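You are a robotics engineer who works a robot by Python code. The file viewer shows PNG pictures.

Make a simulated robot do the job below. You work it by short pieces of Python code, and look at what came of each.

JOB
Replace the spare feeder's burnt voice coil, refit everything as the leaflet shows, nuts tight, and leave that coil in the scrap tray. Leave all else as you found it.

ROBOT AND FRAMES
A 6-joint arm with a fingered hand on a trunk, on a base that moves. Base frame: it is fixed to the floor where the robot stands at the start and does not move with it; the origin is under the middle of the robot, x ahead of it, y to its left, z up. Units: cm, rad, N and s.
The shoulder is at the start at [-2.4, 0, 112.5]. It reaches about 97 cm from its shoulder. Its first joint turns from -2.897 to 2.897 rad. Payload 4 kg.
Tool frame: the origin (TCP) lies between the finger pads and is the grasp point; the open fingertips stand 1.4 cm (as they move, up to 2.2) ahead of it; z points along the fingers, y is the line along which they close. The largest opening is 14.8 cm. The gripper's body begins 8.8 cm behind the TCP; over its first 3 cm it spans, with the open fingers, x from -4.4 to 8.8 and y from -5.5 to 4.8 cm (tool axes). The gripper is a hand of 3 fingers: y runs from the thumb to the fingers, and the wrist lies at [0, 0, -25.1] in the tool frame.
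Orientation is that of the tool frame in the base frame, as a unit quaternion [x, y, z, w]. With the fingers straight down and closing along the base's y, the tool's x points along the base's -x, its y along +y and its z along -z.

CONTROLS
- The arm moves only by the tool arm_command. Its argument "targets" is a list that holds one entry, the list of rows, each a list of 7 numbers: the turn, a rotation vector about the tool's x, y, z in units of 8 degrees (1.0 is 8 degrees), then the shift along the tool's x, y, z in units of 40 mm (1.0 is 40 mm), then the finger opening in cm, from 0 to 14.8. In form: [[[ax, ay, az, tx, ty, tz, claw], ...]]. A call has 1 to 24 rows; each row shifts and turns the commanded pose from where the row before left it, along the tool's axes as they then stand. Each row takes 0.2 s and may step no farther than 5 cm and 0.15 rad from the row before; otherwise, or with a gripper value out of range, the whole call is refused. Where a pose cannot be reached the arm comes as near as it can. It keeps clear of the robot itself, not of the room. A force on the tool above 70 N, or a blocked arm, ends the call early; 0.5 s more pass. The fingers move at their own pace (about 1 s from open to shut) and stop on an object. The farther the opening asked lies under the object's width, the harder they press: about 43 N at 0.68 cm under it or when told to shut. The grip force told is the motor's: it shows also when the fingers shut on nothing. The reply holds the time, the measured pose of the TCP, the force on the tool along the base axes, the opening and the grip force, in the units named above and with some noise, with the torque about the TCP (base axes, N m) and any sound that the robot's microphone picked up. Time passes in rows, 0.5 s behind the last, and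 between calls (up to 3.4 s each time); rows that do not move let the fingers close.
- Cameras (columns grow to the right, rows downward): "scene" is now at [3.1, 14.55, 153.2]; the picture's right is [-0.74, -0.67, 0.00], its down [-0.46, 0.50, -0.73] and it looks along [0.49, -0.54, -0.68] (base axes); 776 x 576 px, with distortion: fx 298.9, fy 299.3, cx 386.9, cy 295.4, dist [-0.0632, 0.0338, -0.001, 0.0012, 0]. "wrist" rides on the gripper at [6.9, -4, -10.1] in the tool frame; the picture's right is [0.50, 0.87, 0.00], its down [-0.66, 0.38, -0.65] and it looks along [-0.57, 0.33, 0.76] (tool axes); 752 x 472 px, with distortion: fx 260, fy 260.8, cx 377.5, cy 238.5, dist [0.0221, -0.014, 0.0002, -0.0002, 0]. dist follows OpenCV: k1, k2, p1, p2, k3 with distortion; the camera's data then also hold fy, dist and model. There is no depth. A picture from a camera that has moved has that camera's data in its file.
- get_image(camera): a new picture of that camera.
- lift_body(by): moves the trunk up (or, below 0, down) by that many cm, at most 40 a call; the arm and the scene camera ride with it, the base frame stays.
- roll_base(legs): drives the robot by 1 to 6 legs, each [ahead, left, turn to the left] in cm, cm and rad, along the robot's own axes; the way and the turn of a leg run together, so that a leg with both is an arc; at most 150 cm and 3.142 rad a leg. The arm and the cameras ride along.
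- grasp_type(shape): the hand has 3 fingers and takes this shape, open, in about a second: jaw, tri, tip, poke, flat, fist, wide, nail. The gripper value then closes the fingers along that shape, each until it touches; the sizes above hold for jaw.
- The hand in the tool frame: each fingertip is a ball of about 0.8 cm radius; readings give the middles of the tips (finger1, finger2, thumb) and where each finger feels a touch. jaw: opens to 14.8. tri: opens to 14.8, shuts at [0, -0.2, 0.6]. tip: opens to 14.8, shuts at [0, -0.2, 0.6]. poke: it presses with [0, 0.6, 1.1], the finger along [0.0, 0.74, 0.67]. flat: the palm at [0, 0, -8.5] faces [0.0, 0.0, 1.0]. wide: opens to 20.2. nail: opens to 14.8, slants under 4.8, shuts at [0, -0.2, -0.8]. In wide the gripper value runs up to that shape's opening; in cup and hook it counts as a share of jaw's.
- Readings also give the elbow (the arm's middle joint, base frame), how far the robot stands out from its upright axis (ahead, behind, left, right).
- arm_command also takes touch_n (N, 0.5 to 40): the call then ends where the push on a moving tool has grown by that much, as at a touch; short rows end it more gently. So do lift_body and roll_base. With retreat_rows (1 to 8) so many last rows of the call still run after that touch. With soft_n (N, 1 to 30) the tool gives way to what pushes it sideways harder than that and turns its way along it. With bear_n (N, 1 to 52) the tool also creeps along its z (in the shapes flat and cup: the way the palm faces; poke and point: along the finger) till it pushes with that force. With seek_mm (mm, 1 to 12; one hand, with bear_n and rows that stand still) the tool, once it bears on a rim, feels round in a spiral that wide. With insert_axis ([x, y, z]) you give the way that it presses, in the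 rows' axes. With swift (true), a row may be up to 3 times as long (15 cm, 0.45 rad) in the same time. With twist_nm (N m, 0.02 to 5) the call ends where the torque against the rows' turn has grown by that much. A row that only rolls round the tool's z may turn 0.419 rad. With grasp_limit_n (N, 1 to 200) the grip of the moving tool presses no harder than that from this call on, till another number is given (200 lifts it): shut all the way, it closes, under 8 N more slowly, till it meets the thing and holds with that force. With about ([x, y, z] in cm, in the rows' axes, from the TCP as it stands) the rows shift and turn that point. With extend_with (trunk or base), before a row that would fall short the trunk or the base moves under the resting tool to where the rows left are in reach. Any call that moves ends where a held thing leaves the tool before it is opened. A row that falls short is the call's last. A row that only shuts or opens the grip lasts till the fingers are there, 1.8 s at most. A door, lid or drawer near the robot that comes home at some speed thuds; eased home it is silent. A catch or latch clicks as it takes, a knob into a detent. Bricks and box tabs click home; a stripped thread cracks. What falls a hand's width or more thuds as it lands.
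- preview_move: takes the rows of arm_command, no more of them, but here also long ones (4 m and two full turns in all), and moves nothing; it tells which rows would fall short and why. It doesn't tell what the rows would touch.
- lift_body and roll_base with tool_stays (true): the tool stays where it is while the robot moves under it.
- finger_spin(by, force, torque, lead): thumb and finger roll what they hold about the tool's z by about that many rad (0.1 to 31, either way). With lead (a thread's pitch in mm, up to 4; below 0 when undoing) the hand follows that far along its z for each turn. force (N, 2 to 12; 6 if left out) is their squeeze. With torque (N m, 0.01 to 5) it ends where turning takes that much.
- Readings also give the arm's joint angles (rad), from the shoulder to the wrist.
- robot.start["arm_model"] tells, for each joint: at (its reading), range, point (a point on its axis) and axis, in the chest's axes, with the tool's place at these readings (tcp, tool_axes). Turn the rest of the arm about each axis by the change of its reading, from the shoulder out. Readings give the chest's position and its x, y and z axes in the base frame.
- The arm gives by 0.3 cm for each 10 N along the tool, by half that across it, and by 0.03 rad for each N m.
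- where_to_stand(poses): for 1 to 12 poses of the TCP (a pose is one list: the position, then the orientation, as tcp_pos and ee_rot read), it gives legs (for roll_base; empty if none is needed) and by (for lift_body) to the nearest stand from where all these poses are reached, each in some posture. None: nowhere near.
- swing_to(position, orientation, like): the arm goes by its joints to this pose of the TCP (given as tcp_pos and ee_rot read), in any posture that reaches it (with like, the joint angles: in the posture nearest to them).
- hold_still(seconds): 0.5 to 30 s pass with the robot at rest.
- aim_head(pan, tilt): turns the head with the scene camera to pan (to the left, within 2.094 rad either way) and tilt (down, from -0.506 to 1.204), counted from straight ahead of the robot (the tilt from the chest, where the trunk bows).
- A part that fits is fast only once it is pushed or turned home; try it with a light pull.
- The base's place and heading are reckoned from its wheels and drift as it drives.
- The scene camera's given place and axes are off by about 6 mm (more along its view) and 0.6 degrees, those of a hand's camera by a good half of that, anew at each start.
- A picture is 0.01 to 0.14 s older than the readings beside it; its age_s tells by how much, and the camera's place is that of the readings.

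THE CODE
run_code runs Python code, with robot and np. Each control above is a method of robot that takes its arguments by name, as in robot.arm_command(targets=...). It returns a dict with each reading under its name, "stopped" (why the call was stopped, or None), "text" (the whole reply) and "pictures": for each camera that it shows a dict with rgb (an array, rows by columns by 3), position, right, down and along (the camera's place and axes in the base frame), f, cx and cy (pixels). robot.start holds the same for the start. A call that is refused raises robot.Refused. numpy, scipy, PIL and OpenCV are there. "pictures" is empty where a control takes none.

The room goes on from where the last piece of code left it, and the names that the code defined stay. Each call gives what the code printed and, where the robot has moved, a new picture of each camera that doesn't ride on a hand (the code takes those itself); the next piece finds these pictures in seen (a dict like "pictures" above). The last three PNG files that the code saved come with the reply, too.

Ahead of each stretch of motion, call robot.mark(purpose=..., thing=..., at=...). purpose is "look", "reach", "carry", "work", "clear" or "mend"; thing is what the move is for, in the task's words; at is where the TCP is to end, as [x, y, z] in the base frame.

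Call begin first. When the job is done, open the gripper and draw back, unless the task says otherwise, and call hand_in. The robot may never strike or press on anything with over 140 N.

Request:
begin()

```text
The code runs in /workdir/runs/start0.
time_s: 0.0
tcp_pos: [39.81, -2.94, 104.69]
ee_rot: [0.0, 1.0, -0.001, 0.0]
ft_force: [-0.8, 0.2, -0.1]
moment: [0.06, -0.01, 0.01]
finger_gap: 14.78
grasp_force: 0.1
shape: jaw
fingertips: [[7.16, 4.16, 0.61], [-7.11, 4.15, 0.61], [0.02, -8.15, 0.63]]
joint angles: [0.075, 0.108, 0.0, 1.99, 0.012, 0.911, -1.651]
elbow: [10.53, -0.52, 148.17]
trunk travel left (down, up): [-27.5, 4.2]
robot x, y, heading: [0.34, -0.35, -0.003]
stands out: [48.0, 27.8, 35.8, 26.0]
chest position: [-5.37, 0.03, 113.02]
chest axes: [[0.9912, 0.0, -0.1322], [0.0, 1.0, 0.0], [0.1322, 0.0, 0.9912]]
head pan, tilt: [-0.833, 0.749]
at 0 s; pictures: scene
```

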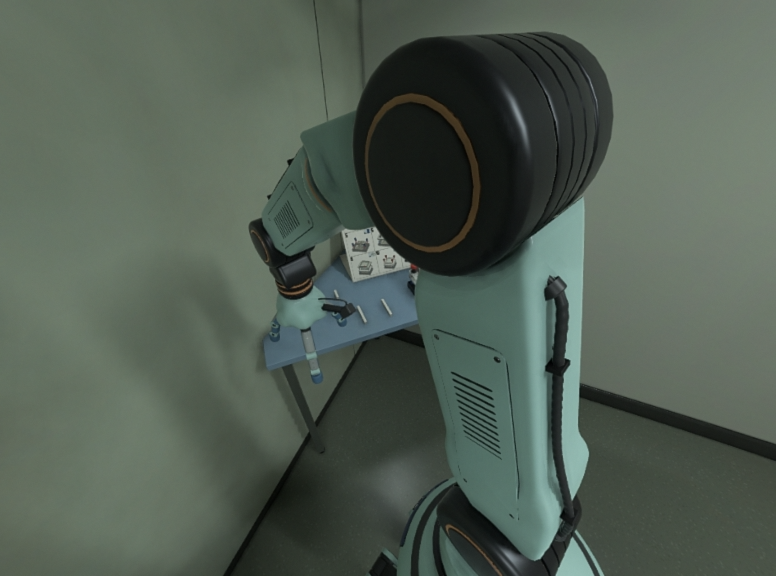

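```python
import numpy as np, json
from PIL import Image
s=robot.start
for k,v in s.items():
    if k not in('pictures','text'): print(k, v)
print(s['pictures'].keys())
p=s['pictures']['scene']
print({k:v for k,v in p.items() if k!='rgb'})
r=robot.get_image(camera='wrist')
print(r.keys()); print(r['text'])
w=r['pictures']['wrist']
print({k:v for k,v in w.items() if k!='rgb'})
Image.fromarray(w['rgb']).save('w0.png')
Image.fromarray(p['rgb'][200:400,240:440]).resize((1000,1000),Image.LANCZOS).save('s0.png')
```

```text
stopped None
time_s 0.0
tcp_pos [39.81, -2.94, 104.69]
ee_rot [0.0, 1.0, -0.001, 0.0]
ft_force [-0.8, 0.2, -0.1]
moment [0.06, -0.01, 0.01]
finger_gap 14.78
grasp_force 0.1
shape jaw
fingertips [[7.16, 4.16, 0.61], [-7.11, 4.15, 0.61], [0.02, -8.15, 0.63]]
joint angles [0.075, 0.108, 0.0, 1.99, 0.012, 0.911, -1.651]
elbow [10.53, -0.52, 148.17]
trunk travel left (down, up) [-27.5, 4.2]
robot x, y, heading [0.34, -0.35, -0.003]
stands out [48.0, 27.8, 35.8, 26.0]
chest position [-5.37, 0.03, 113.02]
chest axes [[0.9912, 0.0, -0.1322], [0.0, 1.0, 0.0], [0.1322, 0.0, 0.9912]]
head pan, tilt [-0.833, 0.749]
arm_model {'at': [0.07418, 0.10856, 0.0, 1.98933, 0.01239, 0.91124, -1.65195], 'range': [[-2.86234, 2.86234], [-1.46608, 2.05949], [0.0, 0.0], [0.03491, 2.56563], [-2.86234, 2.86234], [-2.00713, 2.00713], [-3.00197, 3.00197]], 'point': [[3.0, 0.0, -16.75], [3.0, 0.0, 0.0], [4.21, -0.09, 11.17], [10.82, -0.58, 36.81], [22.25, -1.43, 34.53], [42.51, -2.94, 22.71], [43.44, -2.94, 15.77]], 'axis': [[0.0, 0.0, -1.0], [0.0742, 0.9972, 0.0], [0.0, 0.0, 0.0], [0.0742, 0.9972, 0.0], [0.8619, -0.0641, -0.5031], [0.0804, 0.9967, 0.0107], [0.1324, 0.0, -0.9912]], 'slides': [False, False, False, False, False, False, False], 'tcp': [45.83, -2.94, -2.14], 'tool_axes': [[-0.9912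, 0.0, -0.1324], [0.0, 1.0, 0.0], [0.1324, 0.0, -0.9912]]}
dict_keys(['scene', 'wrist'])
{'position': array([  3.1 ,  14.55, 153.2 ]), 'right': array([-0.7391, -0.6736,  0.    ]), 'down': array([-0.459 ,  0.5035, -0.732 ]), 'along': array([ 0.4931, -0.541 , -0.6813]), 'f': 298.9, 'cx': 386.9, 'cy': 295.4, 'fy': 299.3, 'dist': array([-0.0632,  0.0338, -0.001 ,  0.0012,  0.    ]), 'model': 'radial', 'age_s': 0.015}
dict_keys(['stopped', 'text', 'taken', 'pictures'])
taken
{'position': array([ 32.83,  -6.82, 114.9 ]), 'right': array([-5.002e-01,  8.659e-01, -3.000e-04]), 'down': array([0.655 , 0.3785, 0.654 ]), 'along': array([ 0.5665,  0.3269, -0.7565]), 'f': 260.0, 'cx': 377.5, 'cy': 238.5, 'fy': 260.8, 'dist': array([ 0.0221, -0.014 ,  0.0002, -0.0002,  0.    ]), 'model': 'radial', 'age_s': 0.031}
at 0 s; pictures: w0.png, s0.png
```

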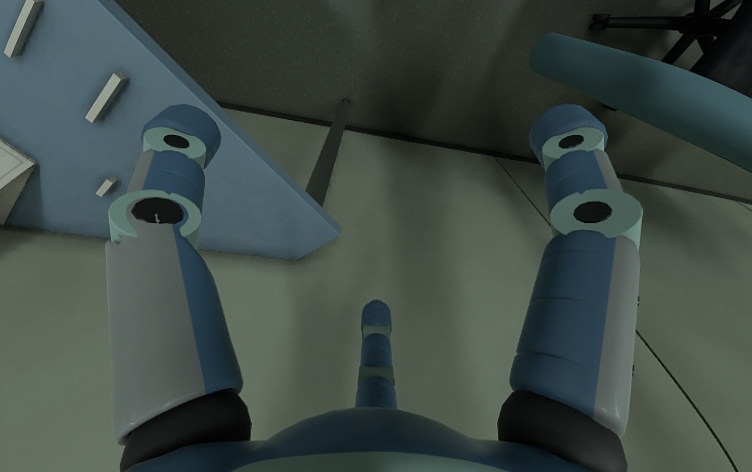

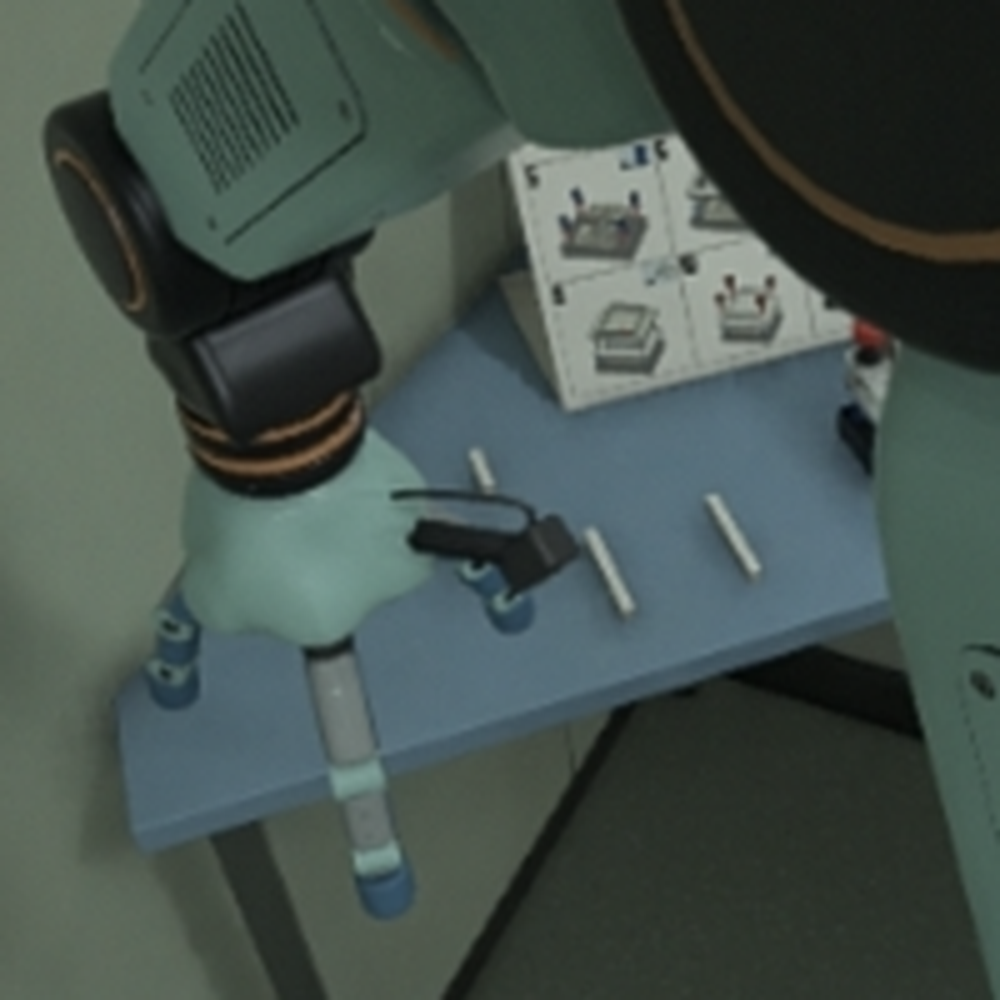

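```python
import cv2
from scipy.spatial.transform import Rotation as Rot
def K(c): return np.array([[c['f'],0,c['cx']],[0,c.get('fy',c['f']),c['cy']],[0,0,1.]])
def Rc(c): return np.array([c['right'],c['down'],c['along']]).T
def ray(c,uv):
    n=cv2.undistortPoints(np.array([[uv]],float),K(c),np.array(c['dist'],float))[0,0]
    d=Rc(c)@np.array([n[0],n[1],1.]); return d/np.linalg.norm(d)
def onz(c,uv,z):
    d=ray(c,uv); o=np.array(c['position']); return o+d*(z-o[2])/d[2]
def proj(c,P):
    P=np.atleast_2d(np.array(P,float)); Q=(P-np.array(c['position']))@Rc(c)
    uv,_=cv2.projectPoints(Q,np.zeros(3),np.zeros(3),K(c),np.array(c['dist'],float)); return uv[:,0]
def tri(obs):
    A=np.zeros((3,3));b=np.zeros(3)
    for c,uv in obs:
        d=ray(c,uv);M=np.eye(3)-np.outer(d,d);A+=M;b+=M@np.array(c['position'])
    P=np.linalg.solve(A,b)
    return P,[np.round(proj(c,P)[0]-np.array(uv),1) for c,uv in obs]
def crop(c,box,sc,name,grid=False):
    x0,y0,x1,y1=box
    im=Image.fromarray(c['rgb'][y0:y1,x0:x1]).resize((int((x1-x0)*sc),int((y1-y0)*sc)),Image.BICUBIC)
    im.save(name)
np.set_printoptions(precision=2,suppress=True)
S0=p;W0=w
print('corner',tri([(S0,(267.5,367)),(W0,(338,230))]))
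print('corner2',tri([(S0,(264,339)),(W0,(297,259))]))
print('leg',tri([(S0,(320,451)),(W0,(346,101))]))
print('bar',tri([(S0,(365.5,321)),(W0,(120,77))]),tri([(S0,(357.5,306)),(W0,(89,119))]))
print('leg floor',onz(S0,(320,451),0),onz(W0,(346,101),0))
for uv in [(222,574),(365,345),(385,335),(585,390),(775,452)]: print('floor',onz(S0,uv,0))
for uv in [(220,106),(346,125),(500,152),(750,200),(598,22),(700,25)]: print('floor w',onz(W0,uv,0))
```

```text
corner (array([62.37,  1.85, 78.18]), [array([0.3, 0.5]), array([-0.4,  0.9])])
corner2 (array([70.36, -2.51, 80.7 ]), [array([0. , 0.2]), array([-0.2,  0.2])])
leg (array([64.09, -3.66, -4.19]), [array([1.6, 0. ]), array([0.6, 2.1])])
bar (array([ 51.05, -27.96,  82.75]), [array([-0.1,  0.2]), array([-0.7,  0.1])]) (array([ 55.41, -28.93,  85.87]), [array([0., 0.]), array([0. , 0.1])])
leg floor [63.07 -2.65  0.  ] [62.42 -4.31  0.  ]
floor [55.51 50.69  0.  ]
floor [ 92.99 -63.26   0.  ]
floor [ 89.12 -77.96   0.  ]
floor [ -23.11 -124.61    0.  ]
floor [ -97.55 -150.55    0.  ]
floor w [ 89.63 -47.45   0.  ]
floor w [70.71 -0.38  0.  ]
floor w [46.53 65.    0.  ]
floor w [ -2.38 199.12   0.  ]
floor w [-2.49 59.2   0.  ]
floor w [-21.75  90.9    0.  ]
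at 0 s; pictures: none, as the robot has not moved
```

```python
for z in (78,80,82):
    print(z)
    for n,uv in [('c1',(267.5,367)),('edge',(418,319)),('c2',(264,340)),('back',(315,281)),('back2',(340,257)),('leafL',(353,282)),('leafR',(408,269)),('dev',(413,293)),('bar1a',(365.5,322)),('bar2a',(391,315))]: print('  ',n,onz(S0,uv,z))
    for n,uv in [('c1',(341,232)),('c2',(298,260)),('edge',(112,0)),('back',(0,228)),('bar1',(122,79)),('bar2',(36,2))]: print('  w',n,onz(W0,uv,z))
im=(np.clip(W0['rgb']/255.,0,1)**0.6*255).astype(np.uint8); Image.fromarray(im).resize((1504,944),Image.BICUBIC).save('w0.png')
im=(np.clip(S0['rgb']/255.,0,1)**0.7*255).astype(np.uint8); Image.fromarray(im).resize((1552,1152),Image.BICUBIC).save('s0.png')
```

```text
78
   c1 [62.74  1.8  78.  ]
   edge [ 41.75 -43.59  78.  ]
   c2 [72.58 -2.95 78.  ]
   back [ 83.87 -32.31  78.  ]
   back2 [ 88.71 -49.45  78.  ]
   leafL [ 72.4  -41.93  78.  ]
   leafR [ 61.8  -62.63  78.  ]
   dev [ 51.22 -52.68  78.  ]
   bar1a [ 54.   -30.57  78.  ]
   bar2a [ 49.8  -38.79  78.  ]
  w c1 [62.45  2.54 78.  ]
  w c2 [73.42 -1.89 78.  ]
  w edge [ 45.77 -31.63  78.  ]
  w back [ 93.08 -52.46  78.  ]
  w bar1 [ 53.82 -30.8   78.  ]
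  w bar2 [ 49.73 -39.68  78.  ]
80
   c1 [61.15  2.14 80.  ]
   edge [ 40.73 -42.04  80.  ]
   c2 [70.73 -2.49 80.  ]
   back [ 81.72 -31.06  80.  ]
   back2 [ 86.43 -47.75  80.  ]
   leafL [ 70.55 -40.43  80.  ]
   leafR [ 60.24 -60.58  80.  ]
   dev [ 49.94 -50.89  80.  ]
   bar1a [ 52.65 -29.37  80.  ]
   bar2a [ 48.56 -37.37  80.  ]
  w c1 [60.85  2.03 80.  ]
  w c2 [71.22 -2.16 80.  ]
  w edge [ 45.07 -30.28  80.  ]
  w back [ 89.81 -49.99  80.  ]
  w bar1 [ 52.68 -29.5   80.  ]
  w bar2 [ 48.82 -37.9   80.  ]
82
   c1 [59.56  2.47 82.  ]
   edge [ 39.7 -40.5  82. ]
   c2 [68.88 -2.02 82.  ]
   back [ 79.58 -29.82  82.  ]
   back2 [ 84.16 -46.05  82.  ]
   leafL [ 68.71 -38.93  82.  ]
   leafR [ 58.68 -58.53  82.  ]
   dev [ 48.66 -49.11  82.  ]
   bar1a [ 51.29 -28.17  82.  ]
   bar2a [ 47.32 -35.95  82.  ]
  w c1 [59.24  1.52 82.  ]
  w c2 [69.02 -2.42 82.  ]
  w edge [ 44.37 -28.94  82.  ]
  w back [ 86.55 -47.51  82.  ]
  w bar1 [ 51.55 -28.2   82.  ]
  w bar2 [ 47.9  -36.12  82.  ]
at 0 s; pictures: w0.png, s0.png
```

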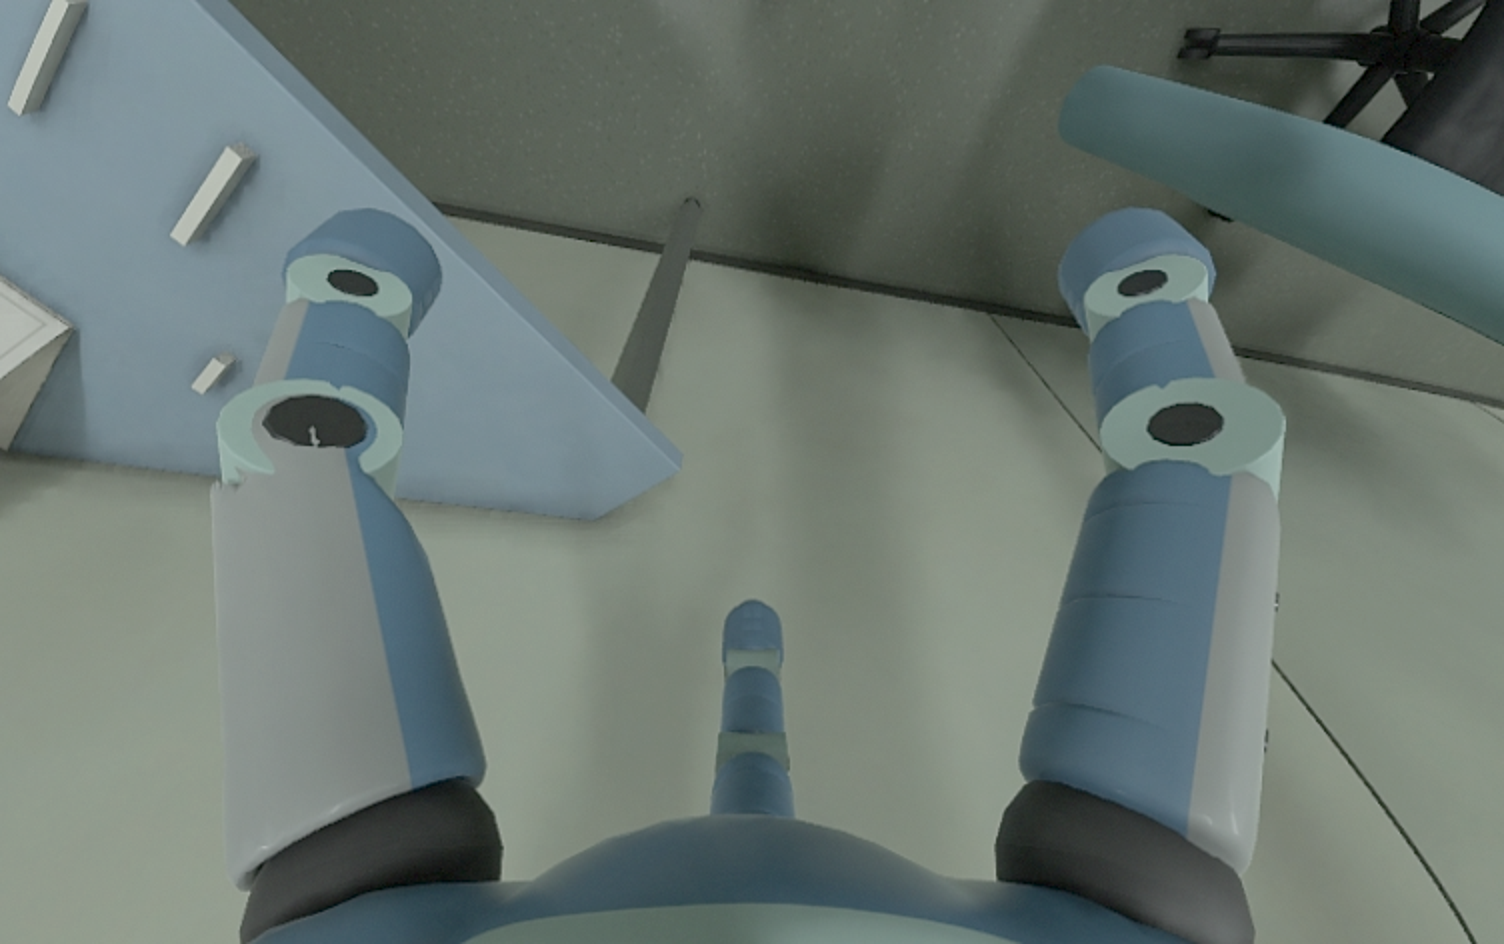

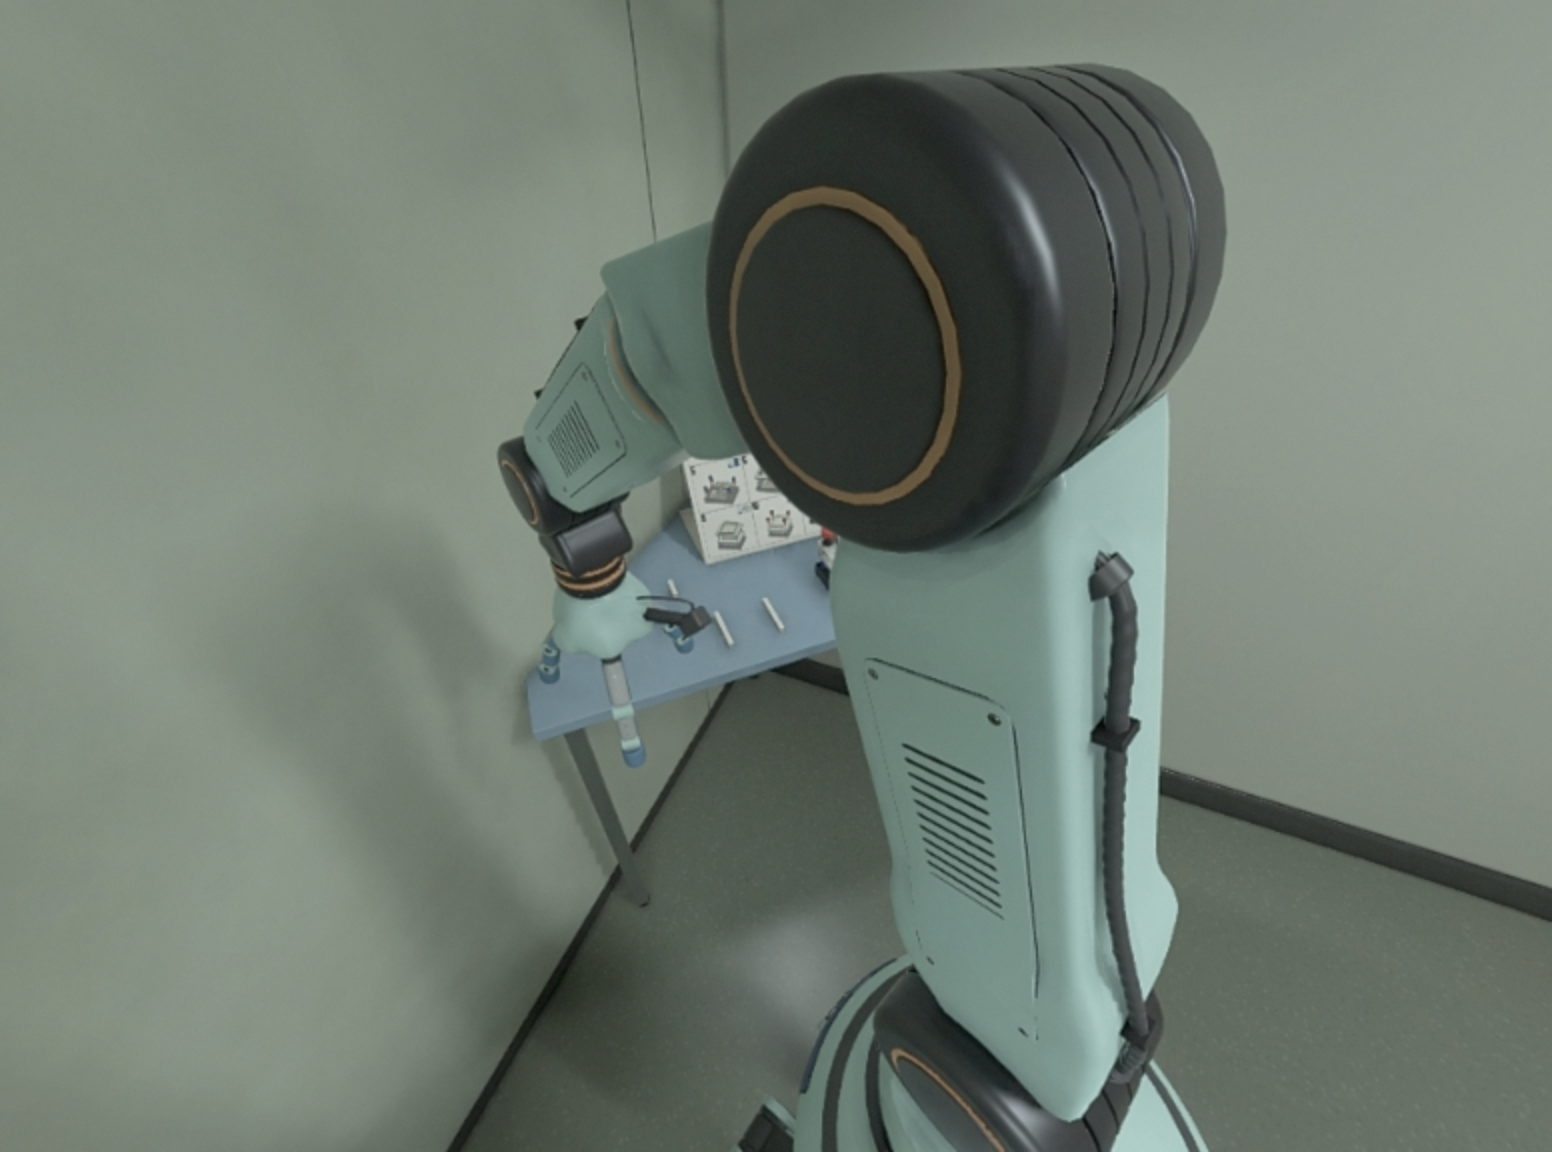

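```python
def leg_to(cur,tgt):
    th=tgt[2]-cur[2]; d=np.array(tgt[:2])-np.array(cur[:2]); a=-(cur[2]+th/2)
    v=np.array([[np.cos(a),-np.sin(a)],[np.sin(a),np.cos(a)]])@d
    if abs(th)>1e-4: v=v*(th/2)/np.sin(th/2)
    return [float(v[0]),float(v[1]),float(th)]
L=leg_to([0.34,-0.35,-0.003],[-4.5,-29,-0.43]); print(L)
robot.mark(purpose='reach',thing='spare feeder',at=[30.5,-48,104.7])
r=robot.roll_base(legs=[L]); print(r['text'])
r=robot.aim_head(pan=-0.2,tilt=0.72); print(r['text'])
W1=robot.get_image(camera='wrist')['pictures']['wrist']
def show(c,name,sc=2,g=0.7,box=None):
    a=c['rgb'] if box is None else c['rgb'][box[1]:box[3],box[0]:box[2]]
    im=(np.clip(a/255.,0,1)**g*255).astype(np.uint8)
    Image.fromarray(im).resize((int(a.shape[1]*sc),int(a.shape[0]*sc)),Image.BICUBIC).save(name)
show(W1,'w.png')
```

```text
[1.4382727042650796, -29.242517694408395, -0.427]
time_s: 3.2
tcp_pos: [29.92, -47.81, 104.87]
ee_rot: [0.215, 0.977, 0.0, 0.0]
ft_force: [-0.5, -0.2, 0.2]
moment: [0.01, 0.02, -0.01]
finger_gap: 14.78
grasp_force: 0.0
shape: jaw
fingertips: [[7.16, 4.16, 0.61], [-7.11, 4.15, 0.61], [0.02, -8.15, 0.63]]
joint angles: [0.075, 0.108, 0.0, 1.99, 0.012, 0.911, -1.653]
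elbow: [4.34, -33.05, 148.18]
trunk travel left (down, up): [-27.5, 4.2]
robot x, y, heading: [-4.87, -28.83, -0.431]
stands out: [48.0, 27.8, 35.9, 26.0]
chest position: [-9.73, -26.15, 112.94]
chest axes: [[0.8992, -0.4172, -0.132], [0.4209, 0.9071, -0.0003], [0.1199, -0.0553, 0.9912]]
head pan, tilt: [-0.833, 0.749]
time_s: 4.7
tcp_pos: [30.06, -47.83, 104.72]
ee_rot: [0.215, 0.977, 0.0, 0.0]
ft_force: [-0.1, -0.5, -0.5]
moment: [0.02, 0.0, -0.06]
finger_gap: 14.78
grasp_force: 0.1
shape: jaw
fingertips: [[7.16, 4.16, 0.61], [-7.11, 4.15, 0.61], [0.02, -8.15, 0.63]]
joint angles: [0.075, 0.108, 0.0, 1.99, 0.012, 0.911, -1.651]
elbow: [4.27, -33.15, 147.89]
trunk travel left (down, up): [-27.5, 4.2]
robot x, y, heading: [-4.88, -28.86, -0.431]
stands out: [48.0, 27.8, 35.0, 26.0]
chest position: [-9.65, -26.18, 112.92]
chest axes: [[0.8991, -0.4173, -0.1322], [0.421, 0.9071, 0.0], [0.1199, -0.0557, 0.9912]]
head pan, tilt: [-0.201, 0.719]
at 5 s; pictures: scene, w.png
```

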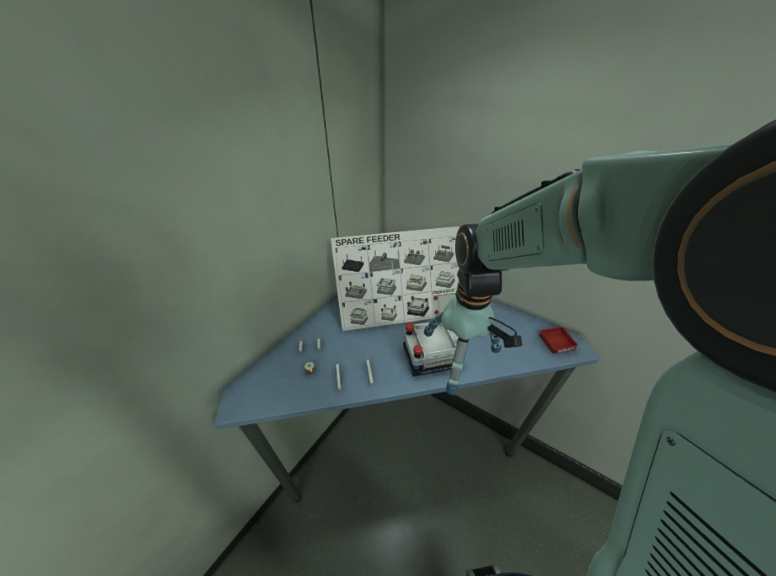

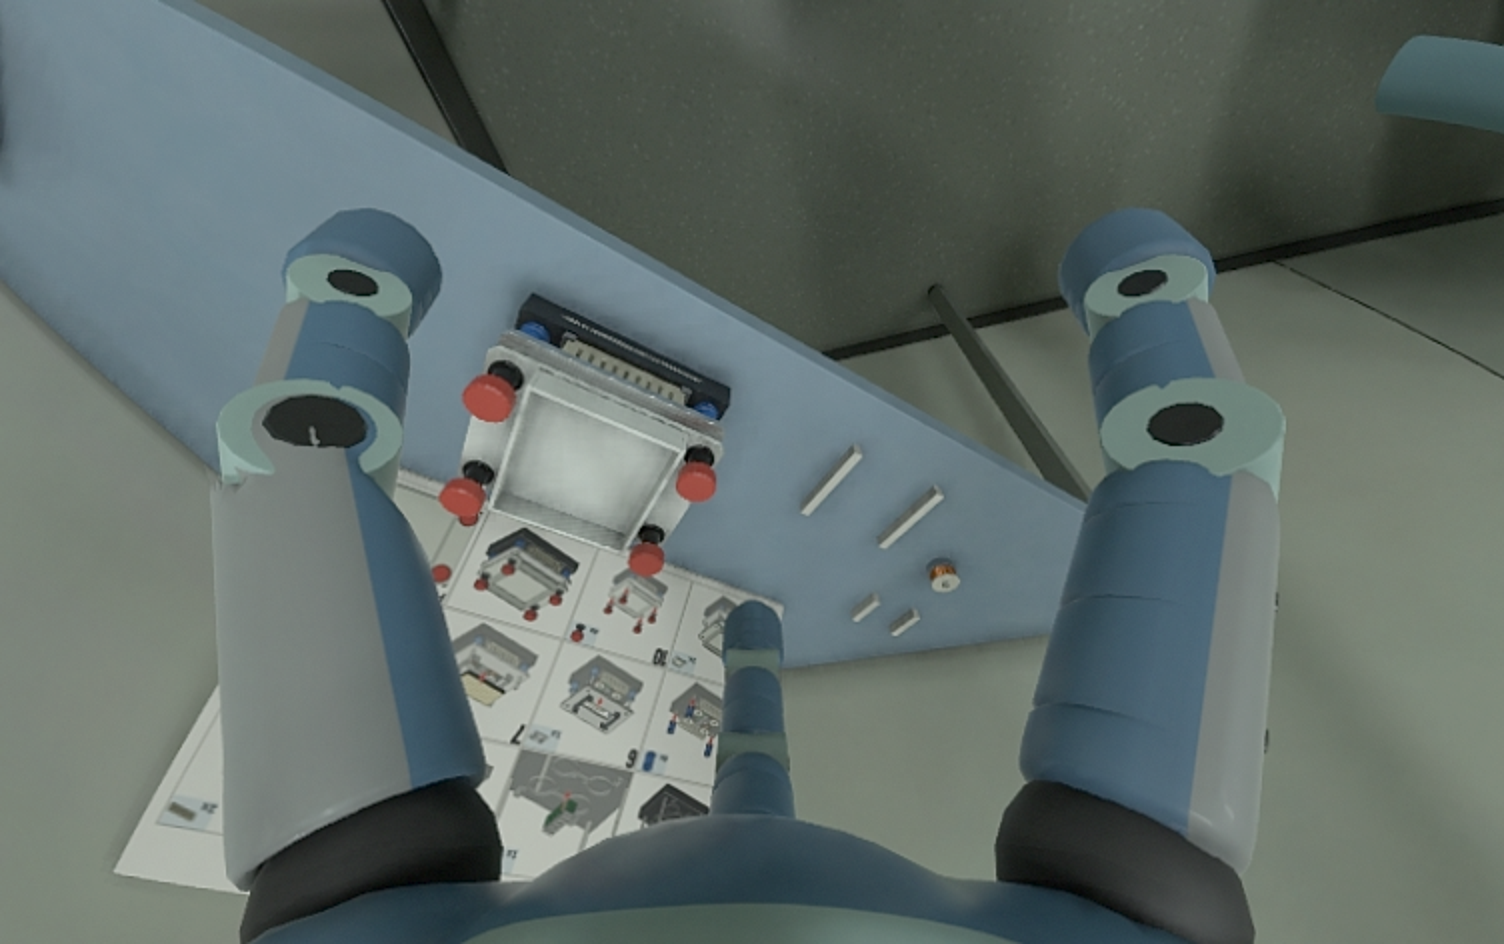

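```python
S1=seen['scene']
def avg(cam,n=8):
    cs=[robot.get_image(camera=cam)['pictures'][cam] for i in range(n)]
    c=dict(cs[-1]); c['rgb']=np.mean([x['rgb'].astype(float) for x in cs],0)
    for k in('position','right','down','along'): c[k]=np.mean([x[k] for x in cs],0)
    return c
S1=avg('scene'); W1=avg('wrist')
show(S1,'a.png',sc=9,g=0.9,box=(325,222,475,338))
show(S1,'b.png',sc=4.5,g=0.8,box=(280,290,610,410))
a=W1['rgb'][230:460,40:400][::-1,::-1]
Image.fromarray((np.clip(a/255,0,1)**0.9*255).astype(np.uint8)).resize((1440,920),Image.BICUBIC).save('c.png')
```

```text
at 5 s; pictures: a.png, b.png, c.png
```

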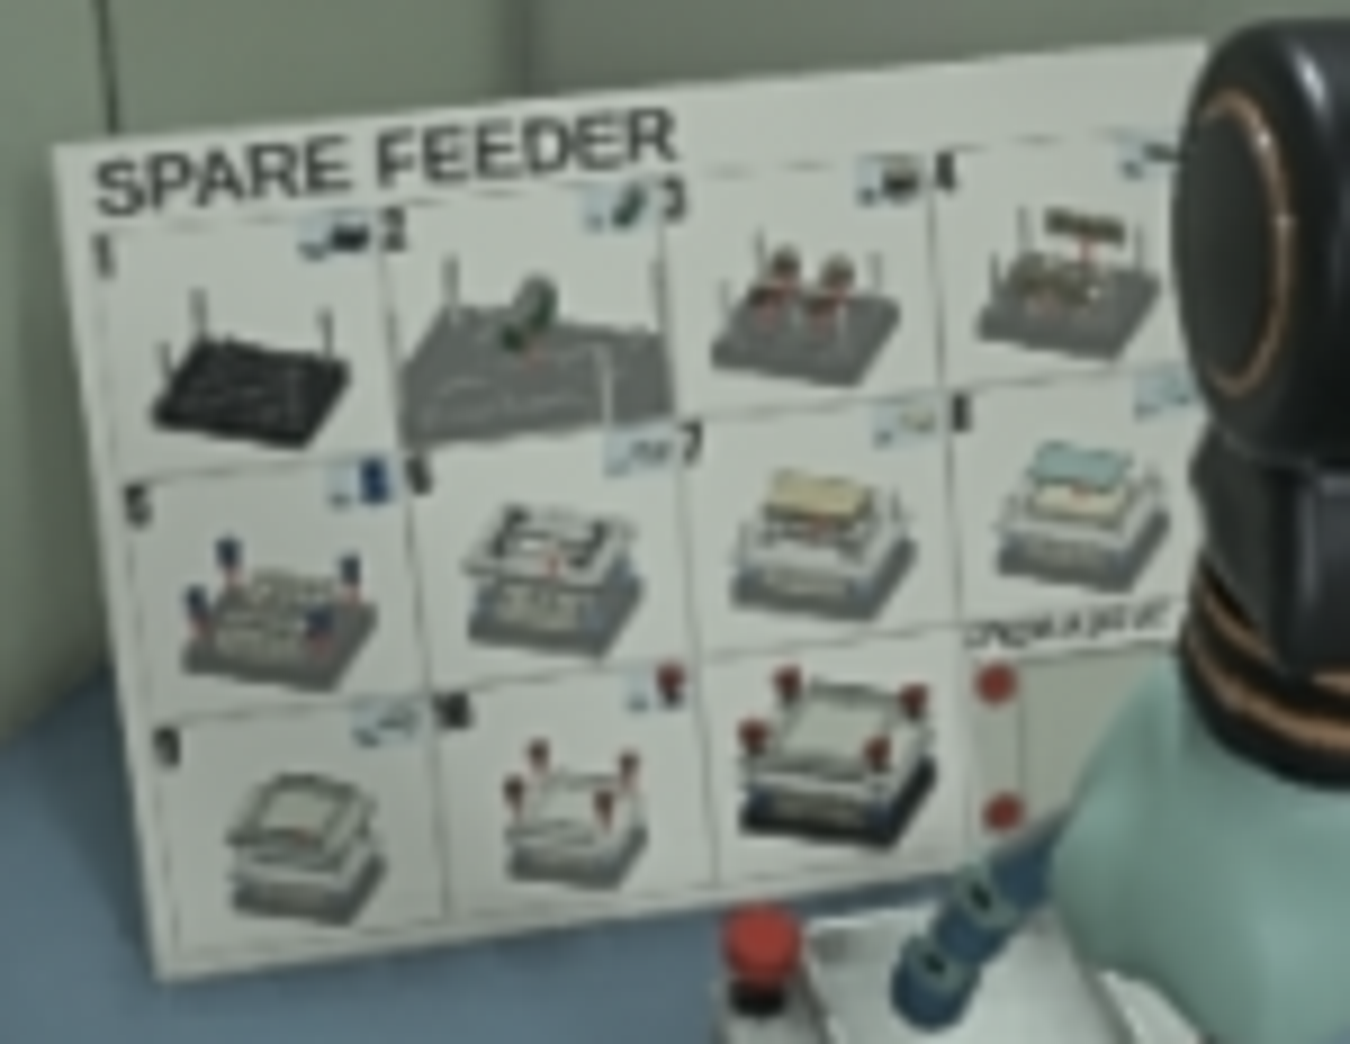

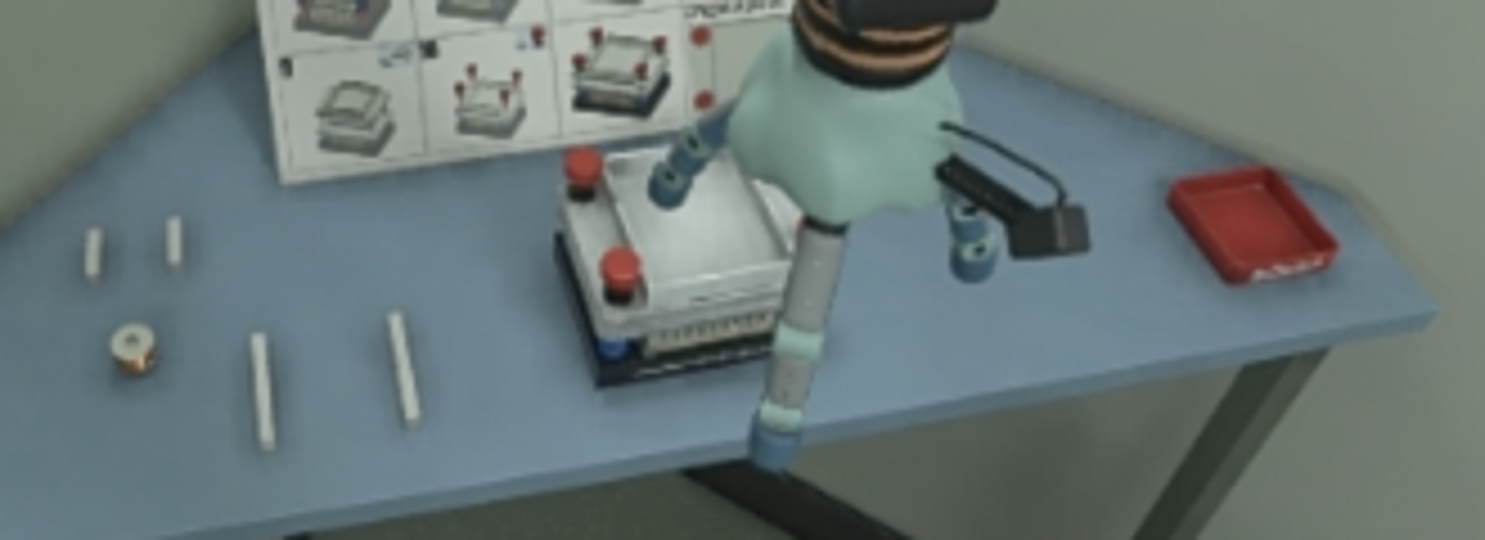

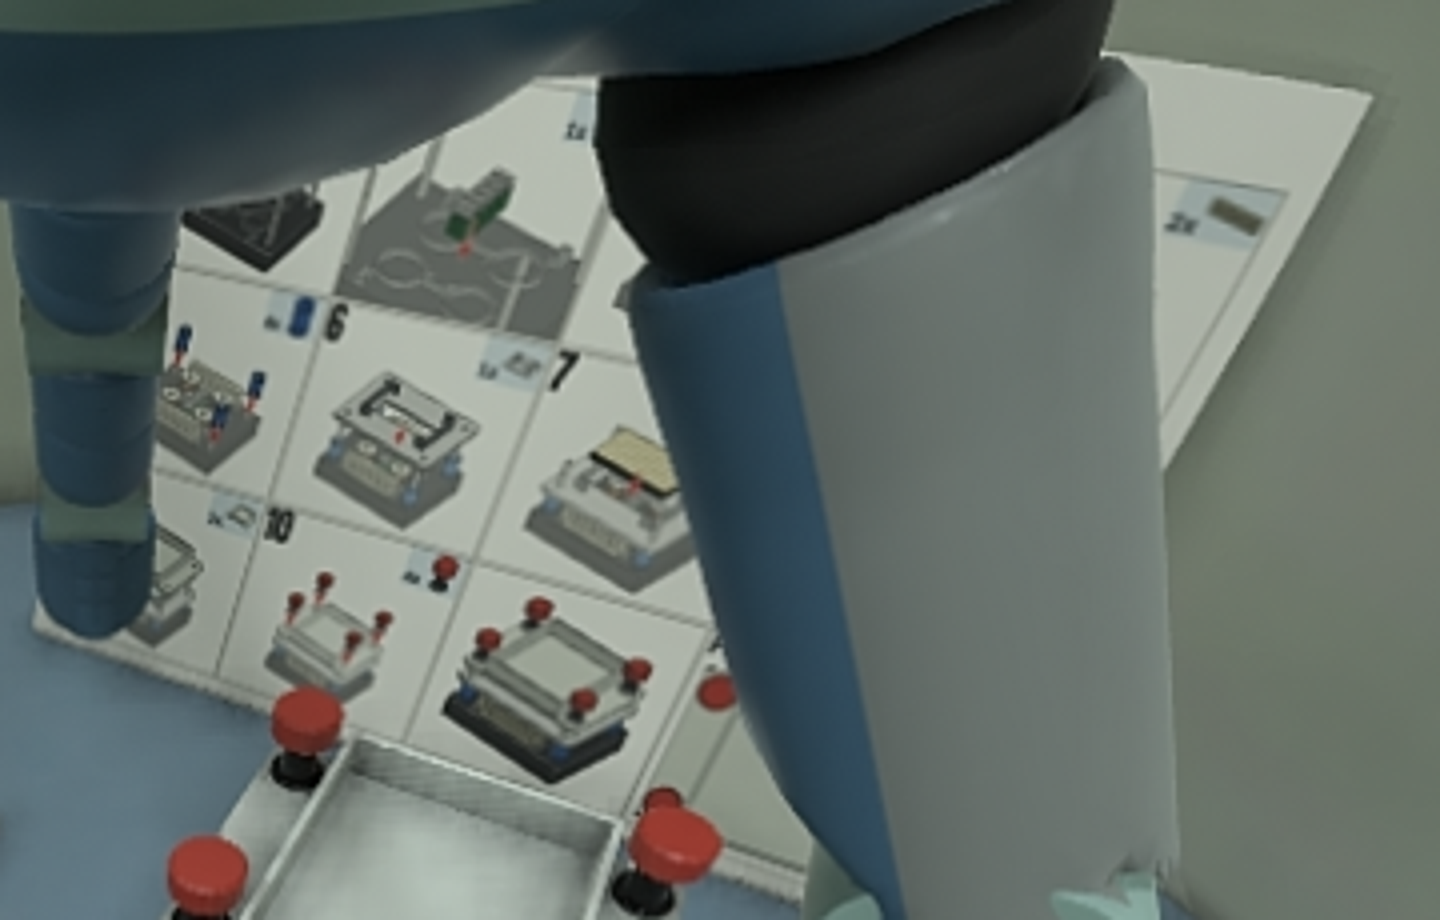

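```python
show(W1,'a.png',sc=7,g=0.8,box=(205,135,385,300))
show(W1,'b.png',sc=10,g=0.8,box=(385,210,495,325))
show(S1,'c.png',sc=10,g=0.8,box=(290,315,440,400))
```

```text
at 5 s; pictures: a.png, b.png, c.png
```

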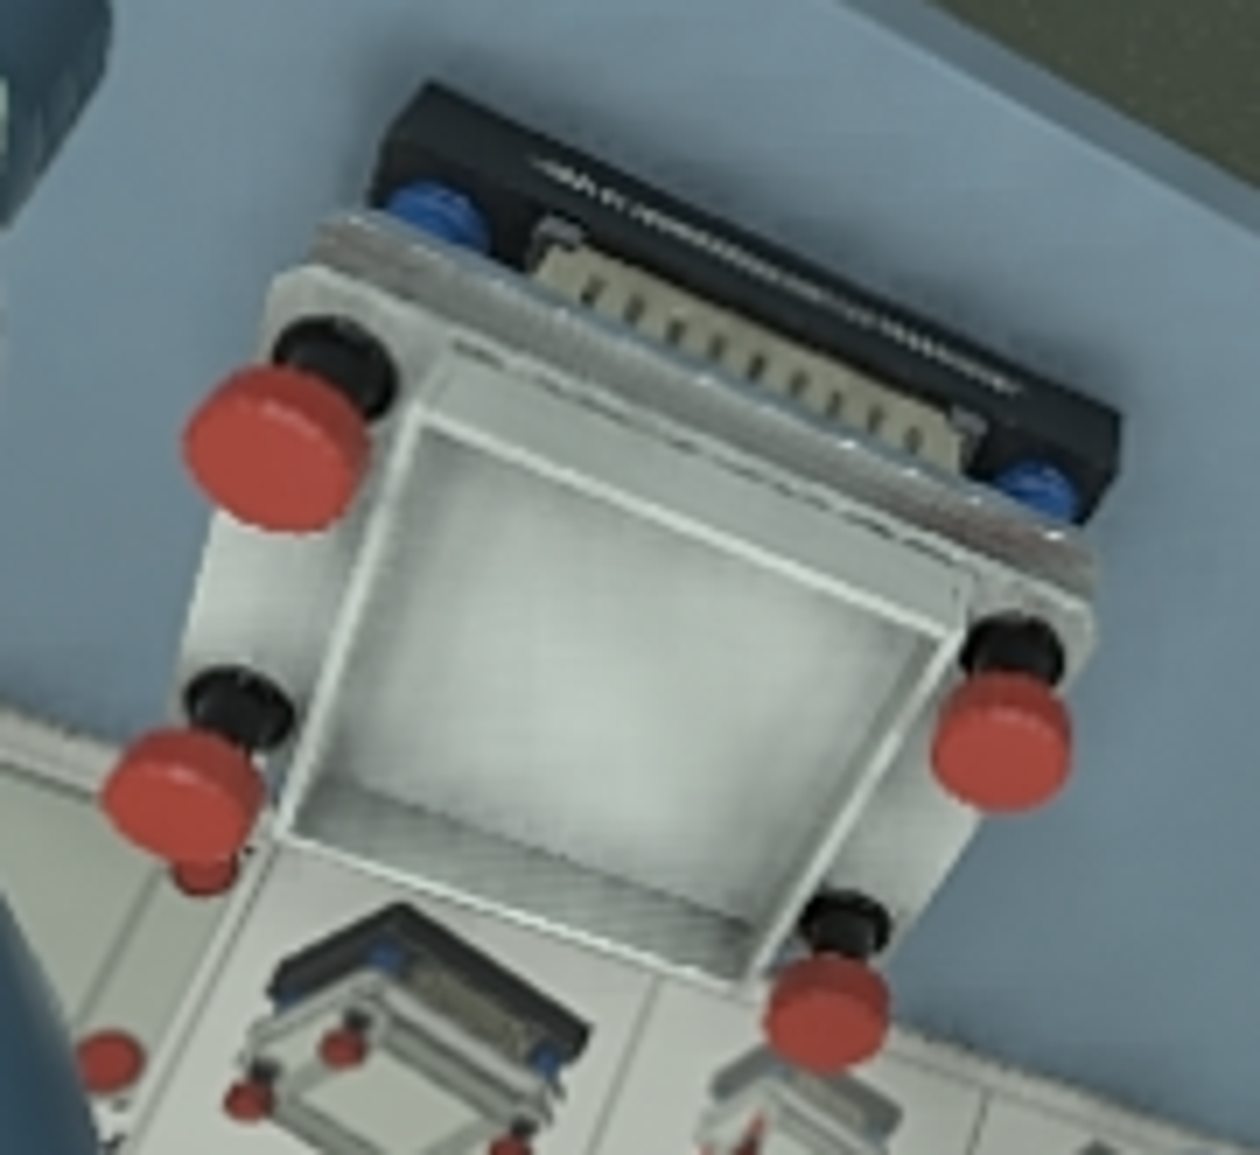

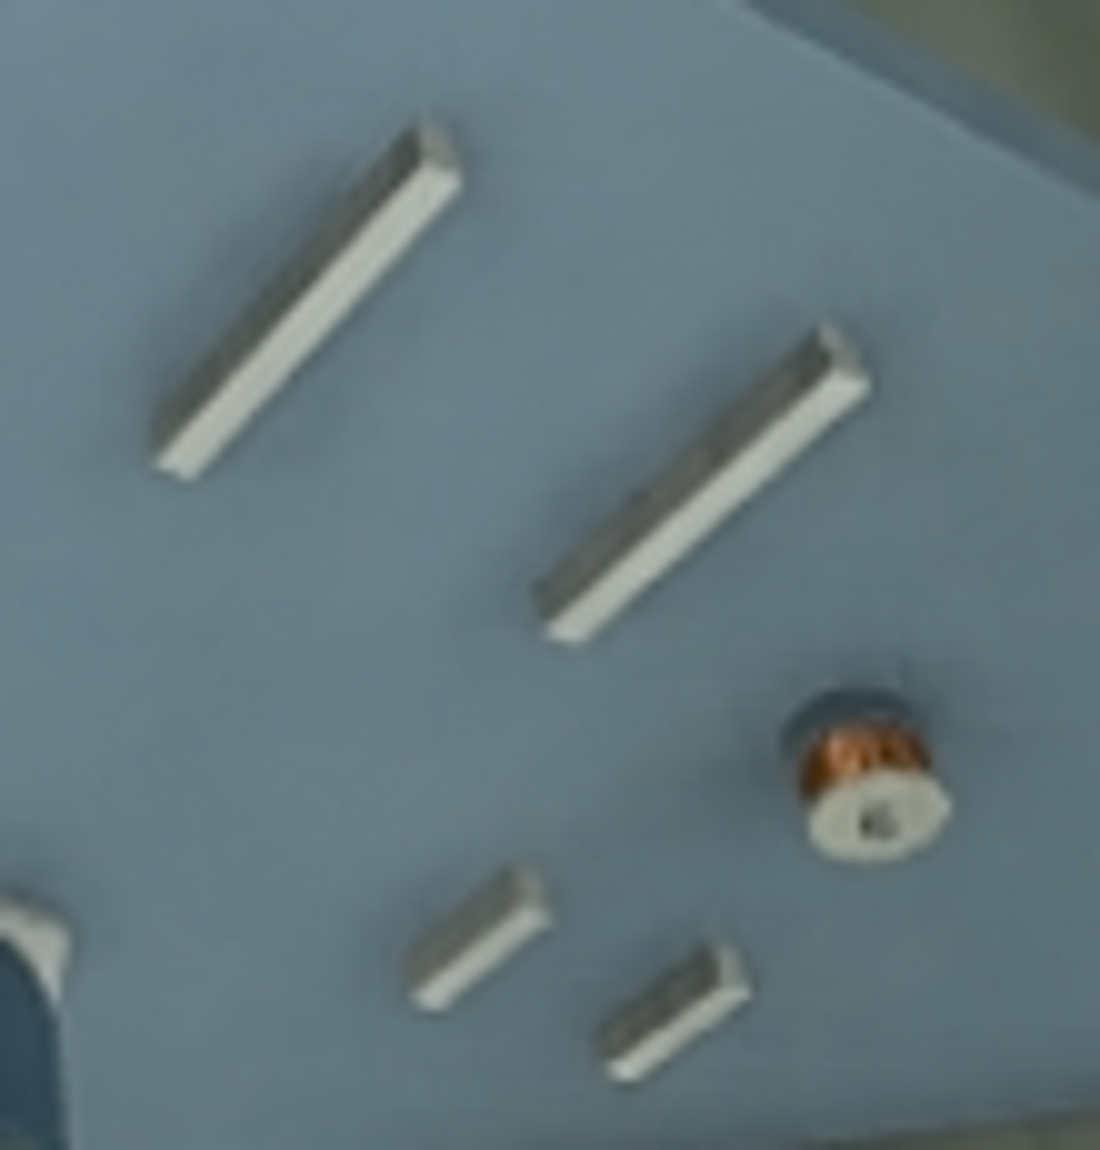

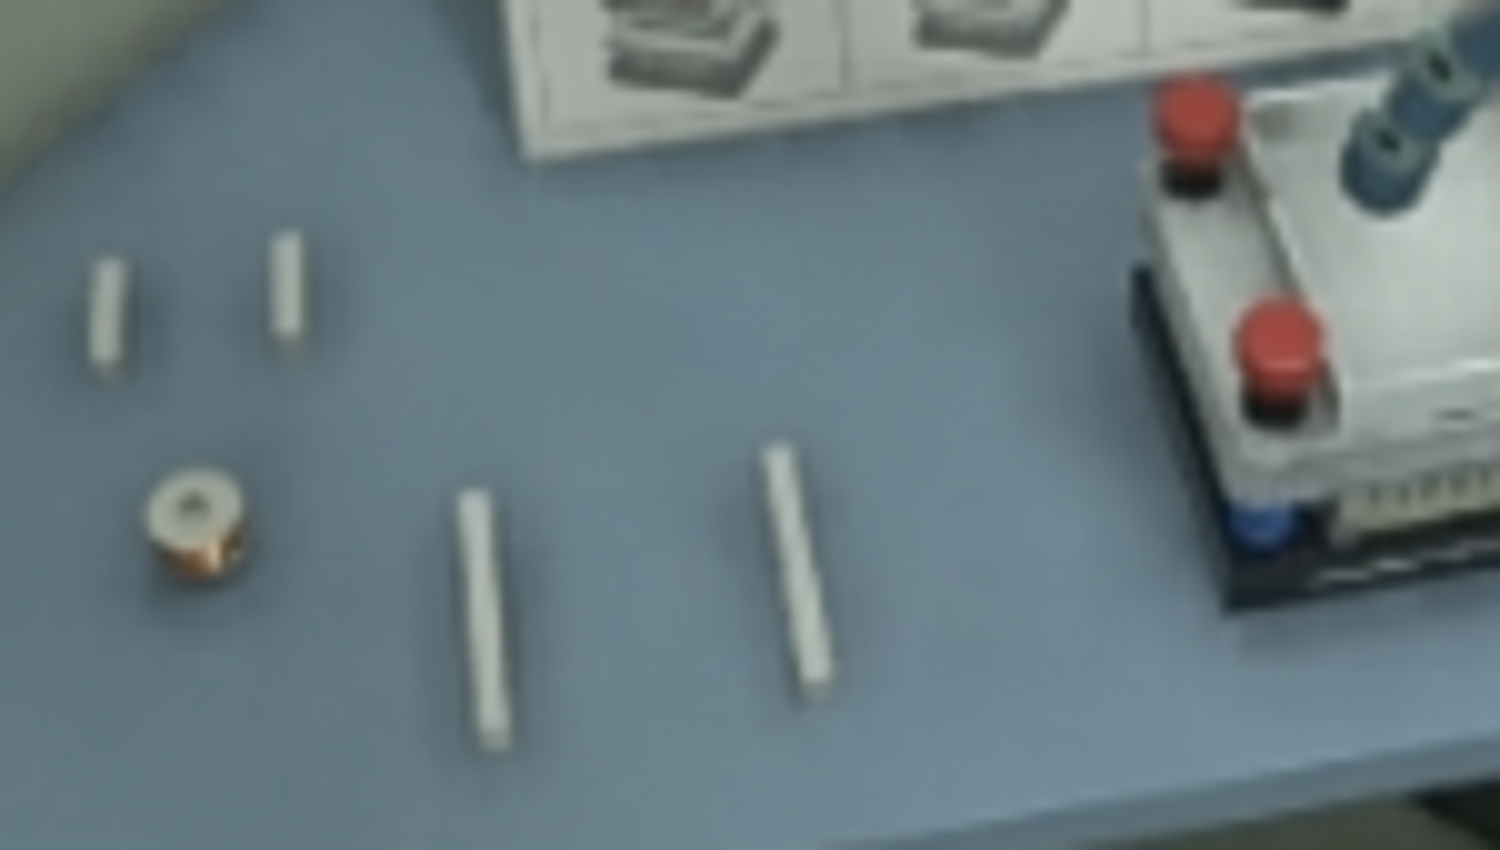

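```python
def px(box,sc,x,y): return (box[0]+x/sc-0.5, box[1]+y/sc-0.5)
A=lambda x,y:px((205,135),7,x,y); B=lambda x,y:px((385,210),10,x,y); C=lambda x,y:px((290,315),10,x,y)
H=-0.43
def T(P):
    P=np.array(P,float); return np.array([P[0]*np.cos(H)+P[1]*np.sin(H),-P[0]*np.sin(H)+P[1]*np.cos(H),P[2]])
def Ti(P):
    P=np.array(P,float); return np.array([P[0]*np.cos(H)-P[1]*np.sin(H),P[0]*np.sin(H)+P[1]*np.cos(H),P[2]])
for n,a,c in [('nutFL',A(1001,762),C(1278,335)),('nutBL',A(826,1028),C(1196,112)),('baseFL',A(1122,412),C(1228,612)),('coil',B(878,818),C(195,508)),
  ('bar1f',B(443,178),C(817,678)),('bar1b',B(172,470),C(778,445)),('bar2f',B(850,380),C(494,735)),('bar2b',B(562,636),C(474,490)),
  ('sb1f',B(538,912),C(289,335)),('sb1b',B(428,1003),C(288,232)),('sb2f',B(738,988),C(104,360)),('sb2b',B(622,1075),C(110,258))]:
    P,e=tri([(W1,a),(S1,c)]); print(n,T(P),e)
for n,a in [('FR',A(272,465)),('BR',A(180,807)),('FL',A(1001,762)),('BL',A(826,1028))]: print(n,T(onz(W1,a,89.5)))
for n,a in [('bFR',A(430,80)),('bFL',A(1122,412))]: print(n,T(onz(W1,a,78)))
for n,uv in [('tray1',(540.5,332)),('tray2',(562,327)),('tray3',(577.5,344)),('tray4',(553,350))]: print(n,T(onz(S1,uv,80)))
for n,uv in [('cL',(216,424)),('cL2',(220,395)),('cR',(599,358)),('cR2',(580,333)),('leafL',(342.5,331)),('back',(493,300))]: print(n,T(onz(S1,uv,78)))
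print('leaf R',T(onz(W1,(199,240),78)))
print('legs',T(onz(S1,(297,499),0)),T(onz(S1,(509,455),0)))
print(T(r['tcp_pos']),T(list(r['robot x, y, heading'][:2])+[0]))
```

```text
nutFL [ 61.73 -27.1   89.83] [array([-0.4,  0.6]), array([0. , 0.4])]
nutBL [ 70.22 -27.09  89.84] [array([ 0.1, -0.1]), array([ 0., -0.])]
baseFL [ 59.99 -25.94  79.36] [array([-0.5,  1.7]), array([0.3, 0.9])]
coil [67.77  2.9  82.02] [array([-0.4,  0.7]), array([0. , 0.6])]
bar1f [ 59.63 -13.86  80.59] [array([-0.3,  0.8]), array([0.1, 0.5])]
bar1b [ 67.73 -14.03  80.56] [array([-0.4,  0.8]), array([0.1, 0.6])]
bar2f [59.6  -4.85 80.72] [array([-0.2,  0.4]), array([0.1, 0.3])]
bar2b [67.67 -5.   80.79] [array([-0.5,  1. ]), array([0.1, 0.8])]
sb1f [74.81  0.14 80.78] [array([-0.2,  0.3]), array([0. , 0.2])]
sb1b [78.74  0.   80.94] [array([-0.4,  0.7]), array([-0. ,  0.6])]
sb2f [74.83  5.76 80.84] [array([-0.2,  0.5]), array([0. , 0.4])]
sb2b [78.73  5.57 81.  ] [array([-0.3,  0.6]), array([-0. ,  0.5])]
FR [ 61.87 -40.11  89.5 ]
BR [ 70.63 -40.07  89.5 ]
FL [ 61.89 -27.01  89.5 ]
BL [ 70.66 -26.98  89.5 ]
bFR [ 60.58 -41.55  78.  ]
bFL [ 60.44 -25.67  78.  ]
tray1 [ 67.11 -71.81  80.  ]
tray2 [ 67.55 -80.35  80.  ]
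tray3 [ 59.95 -80.61  80.  ]
tray4 [ 59.52 -71.34  80.  ]
cL [56.97 27.98 78.  ]
cL2 [65.66 28.62 78.  ]
cR [ 54.78 -85.5   78.  ]
cR2 [ 65.24 -86.66  78.  ]
leafL [82.98 -7.84 78.  ]
back [ 86.94 -65.05  78.  ]
leaf R [ 84.64 -47.88  78.  ]
legs [58.51 22.93  0.  ] [ 56.32 -78.76  -0.  ]
[ 47.26 -30.94 104.72] [  7.6  -28.27   0.  ]
at 5 s; pictures: none, as the robot has not moved
```

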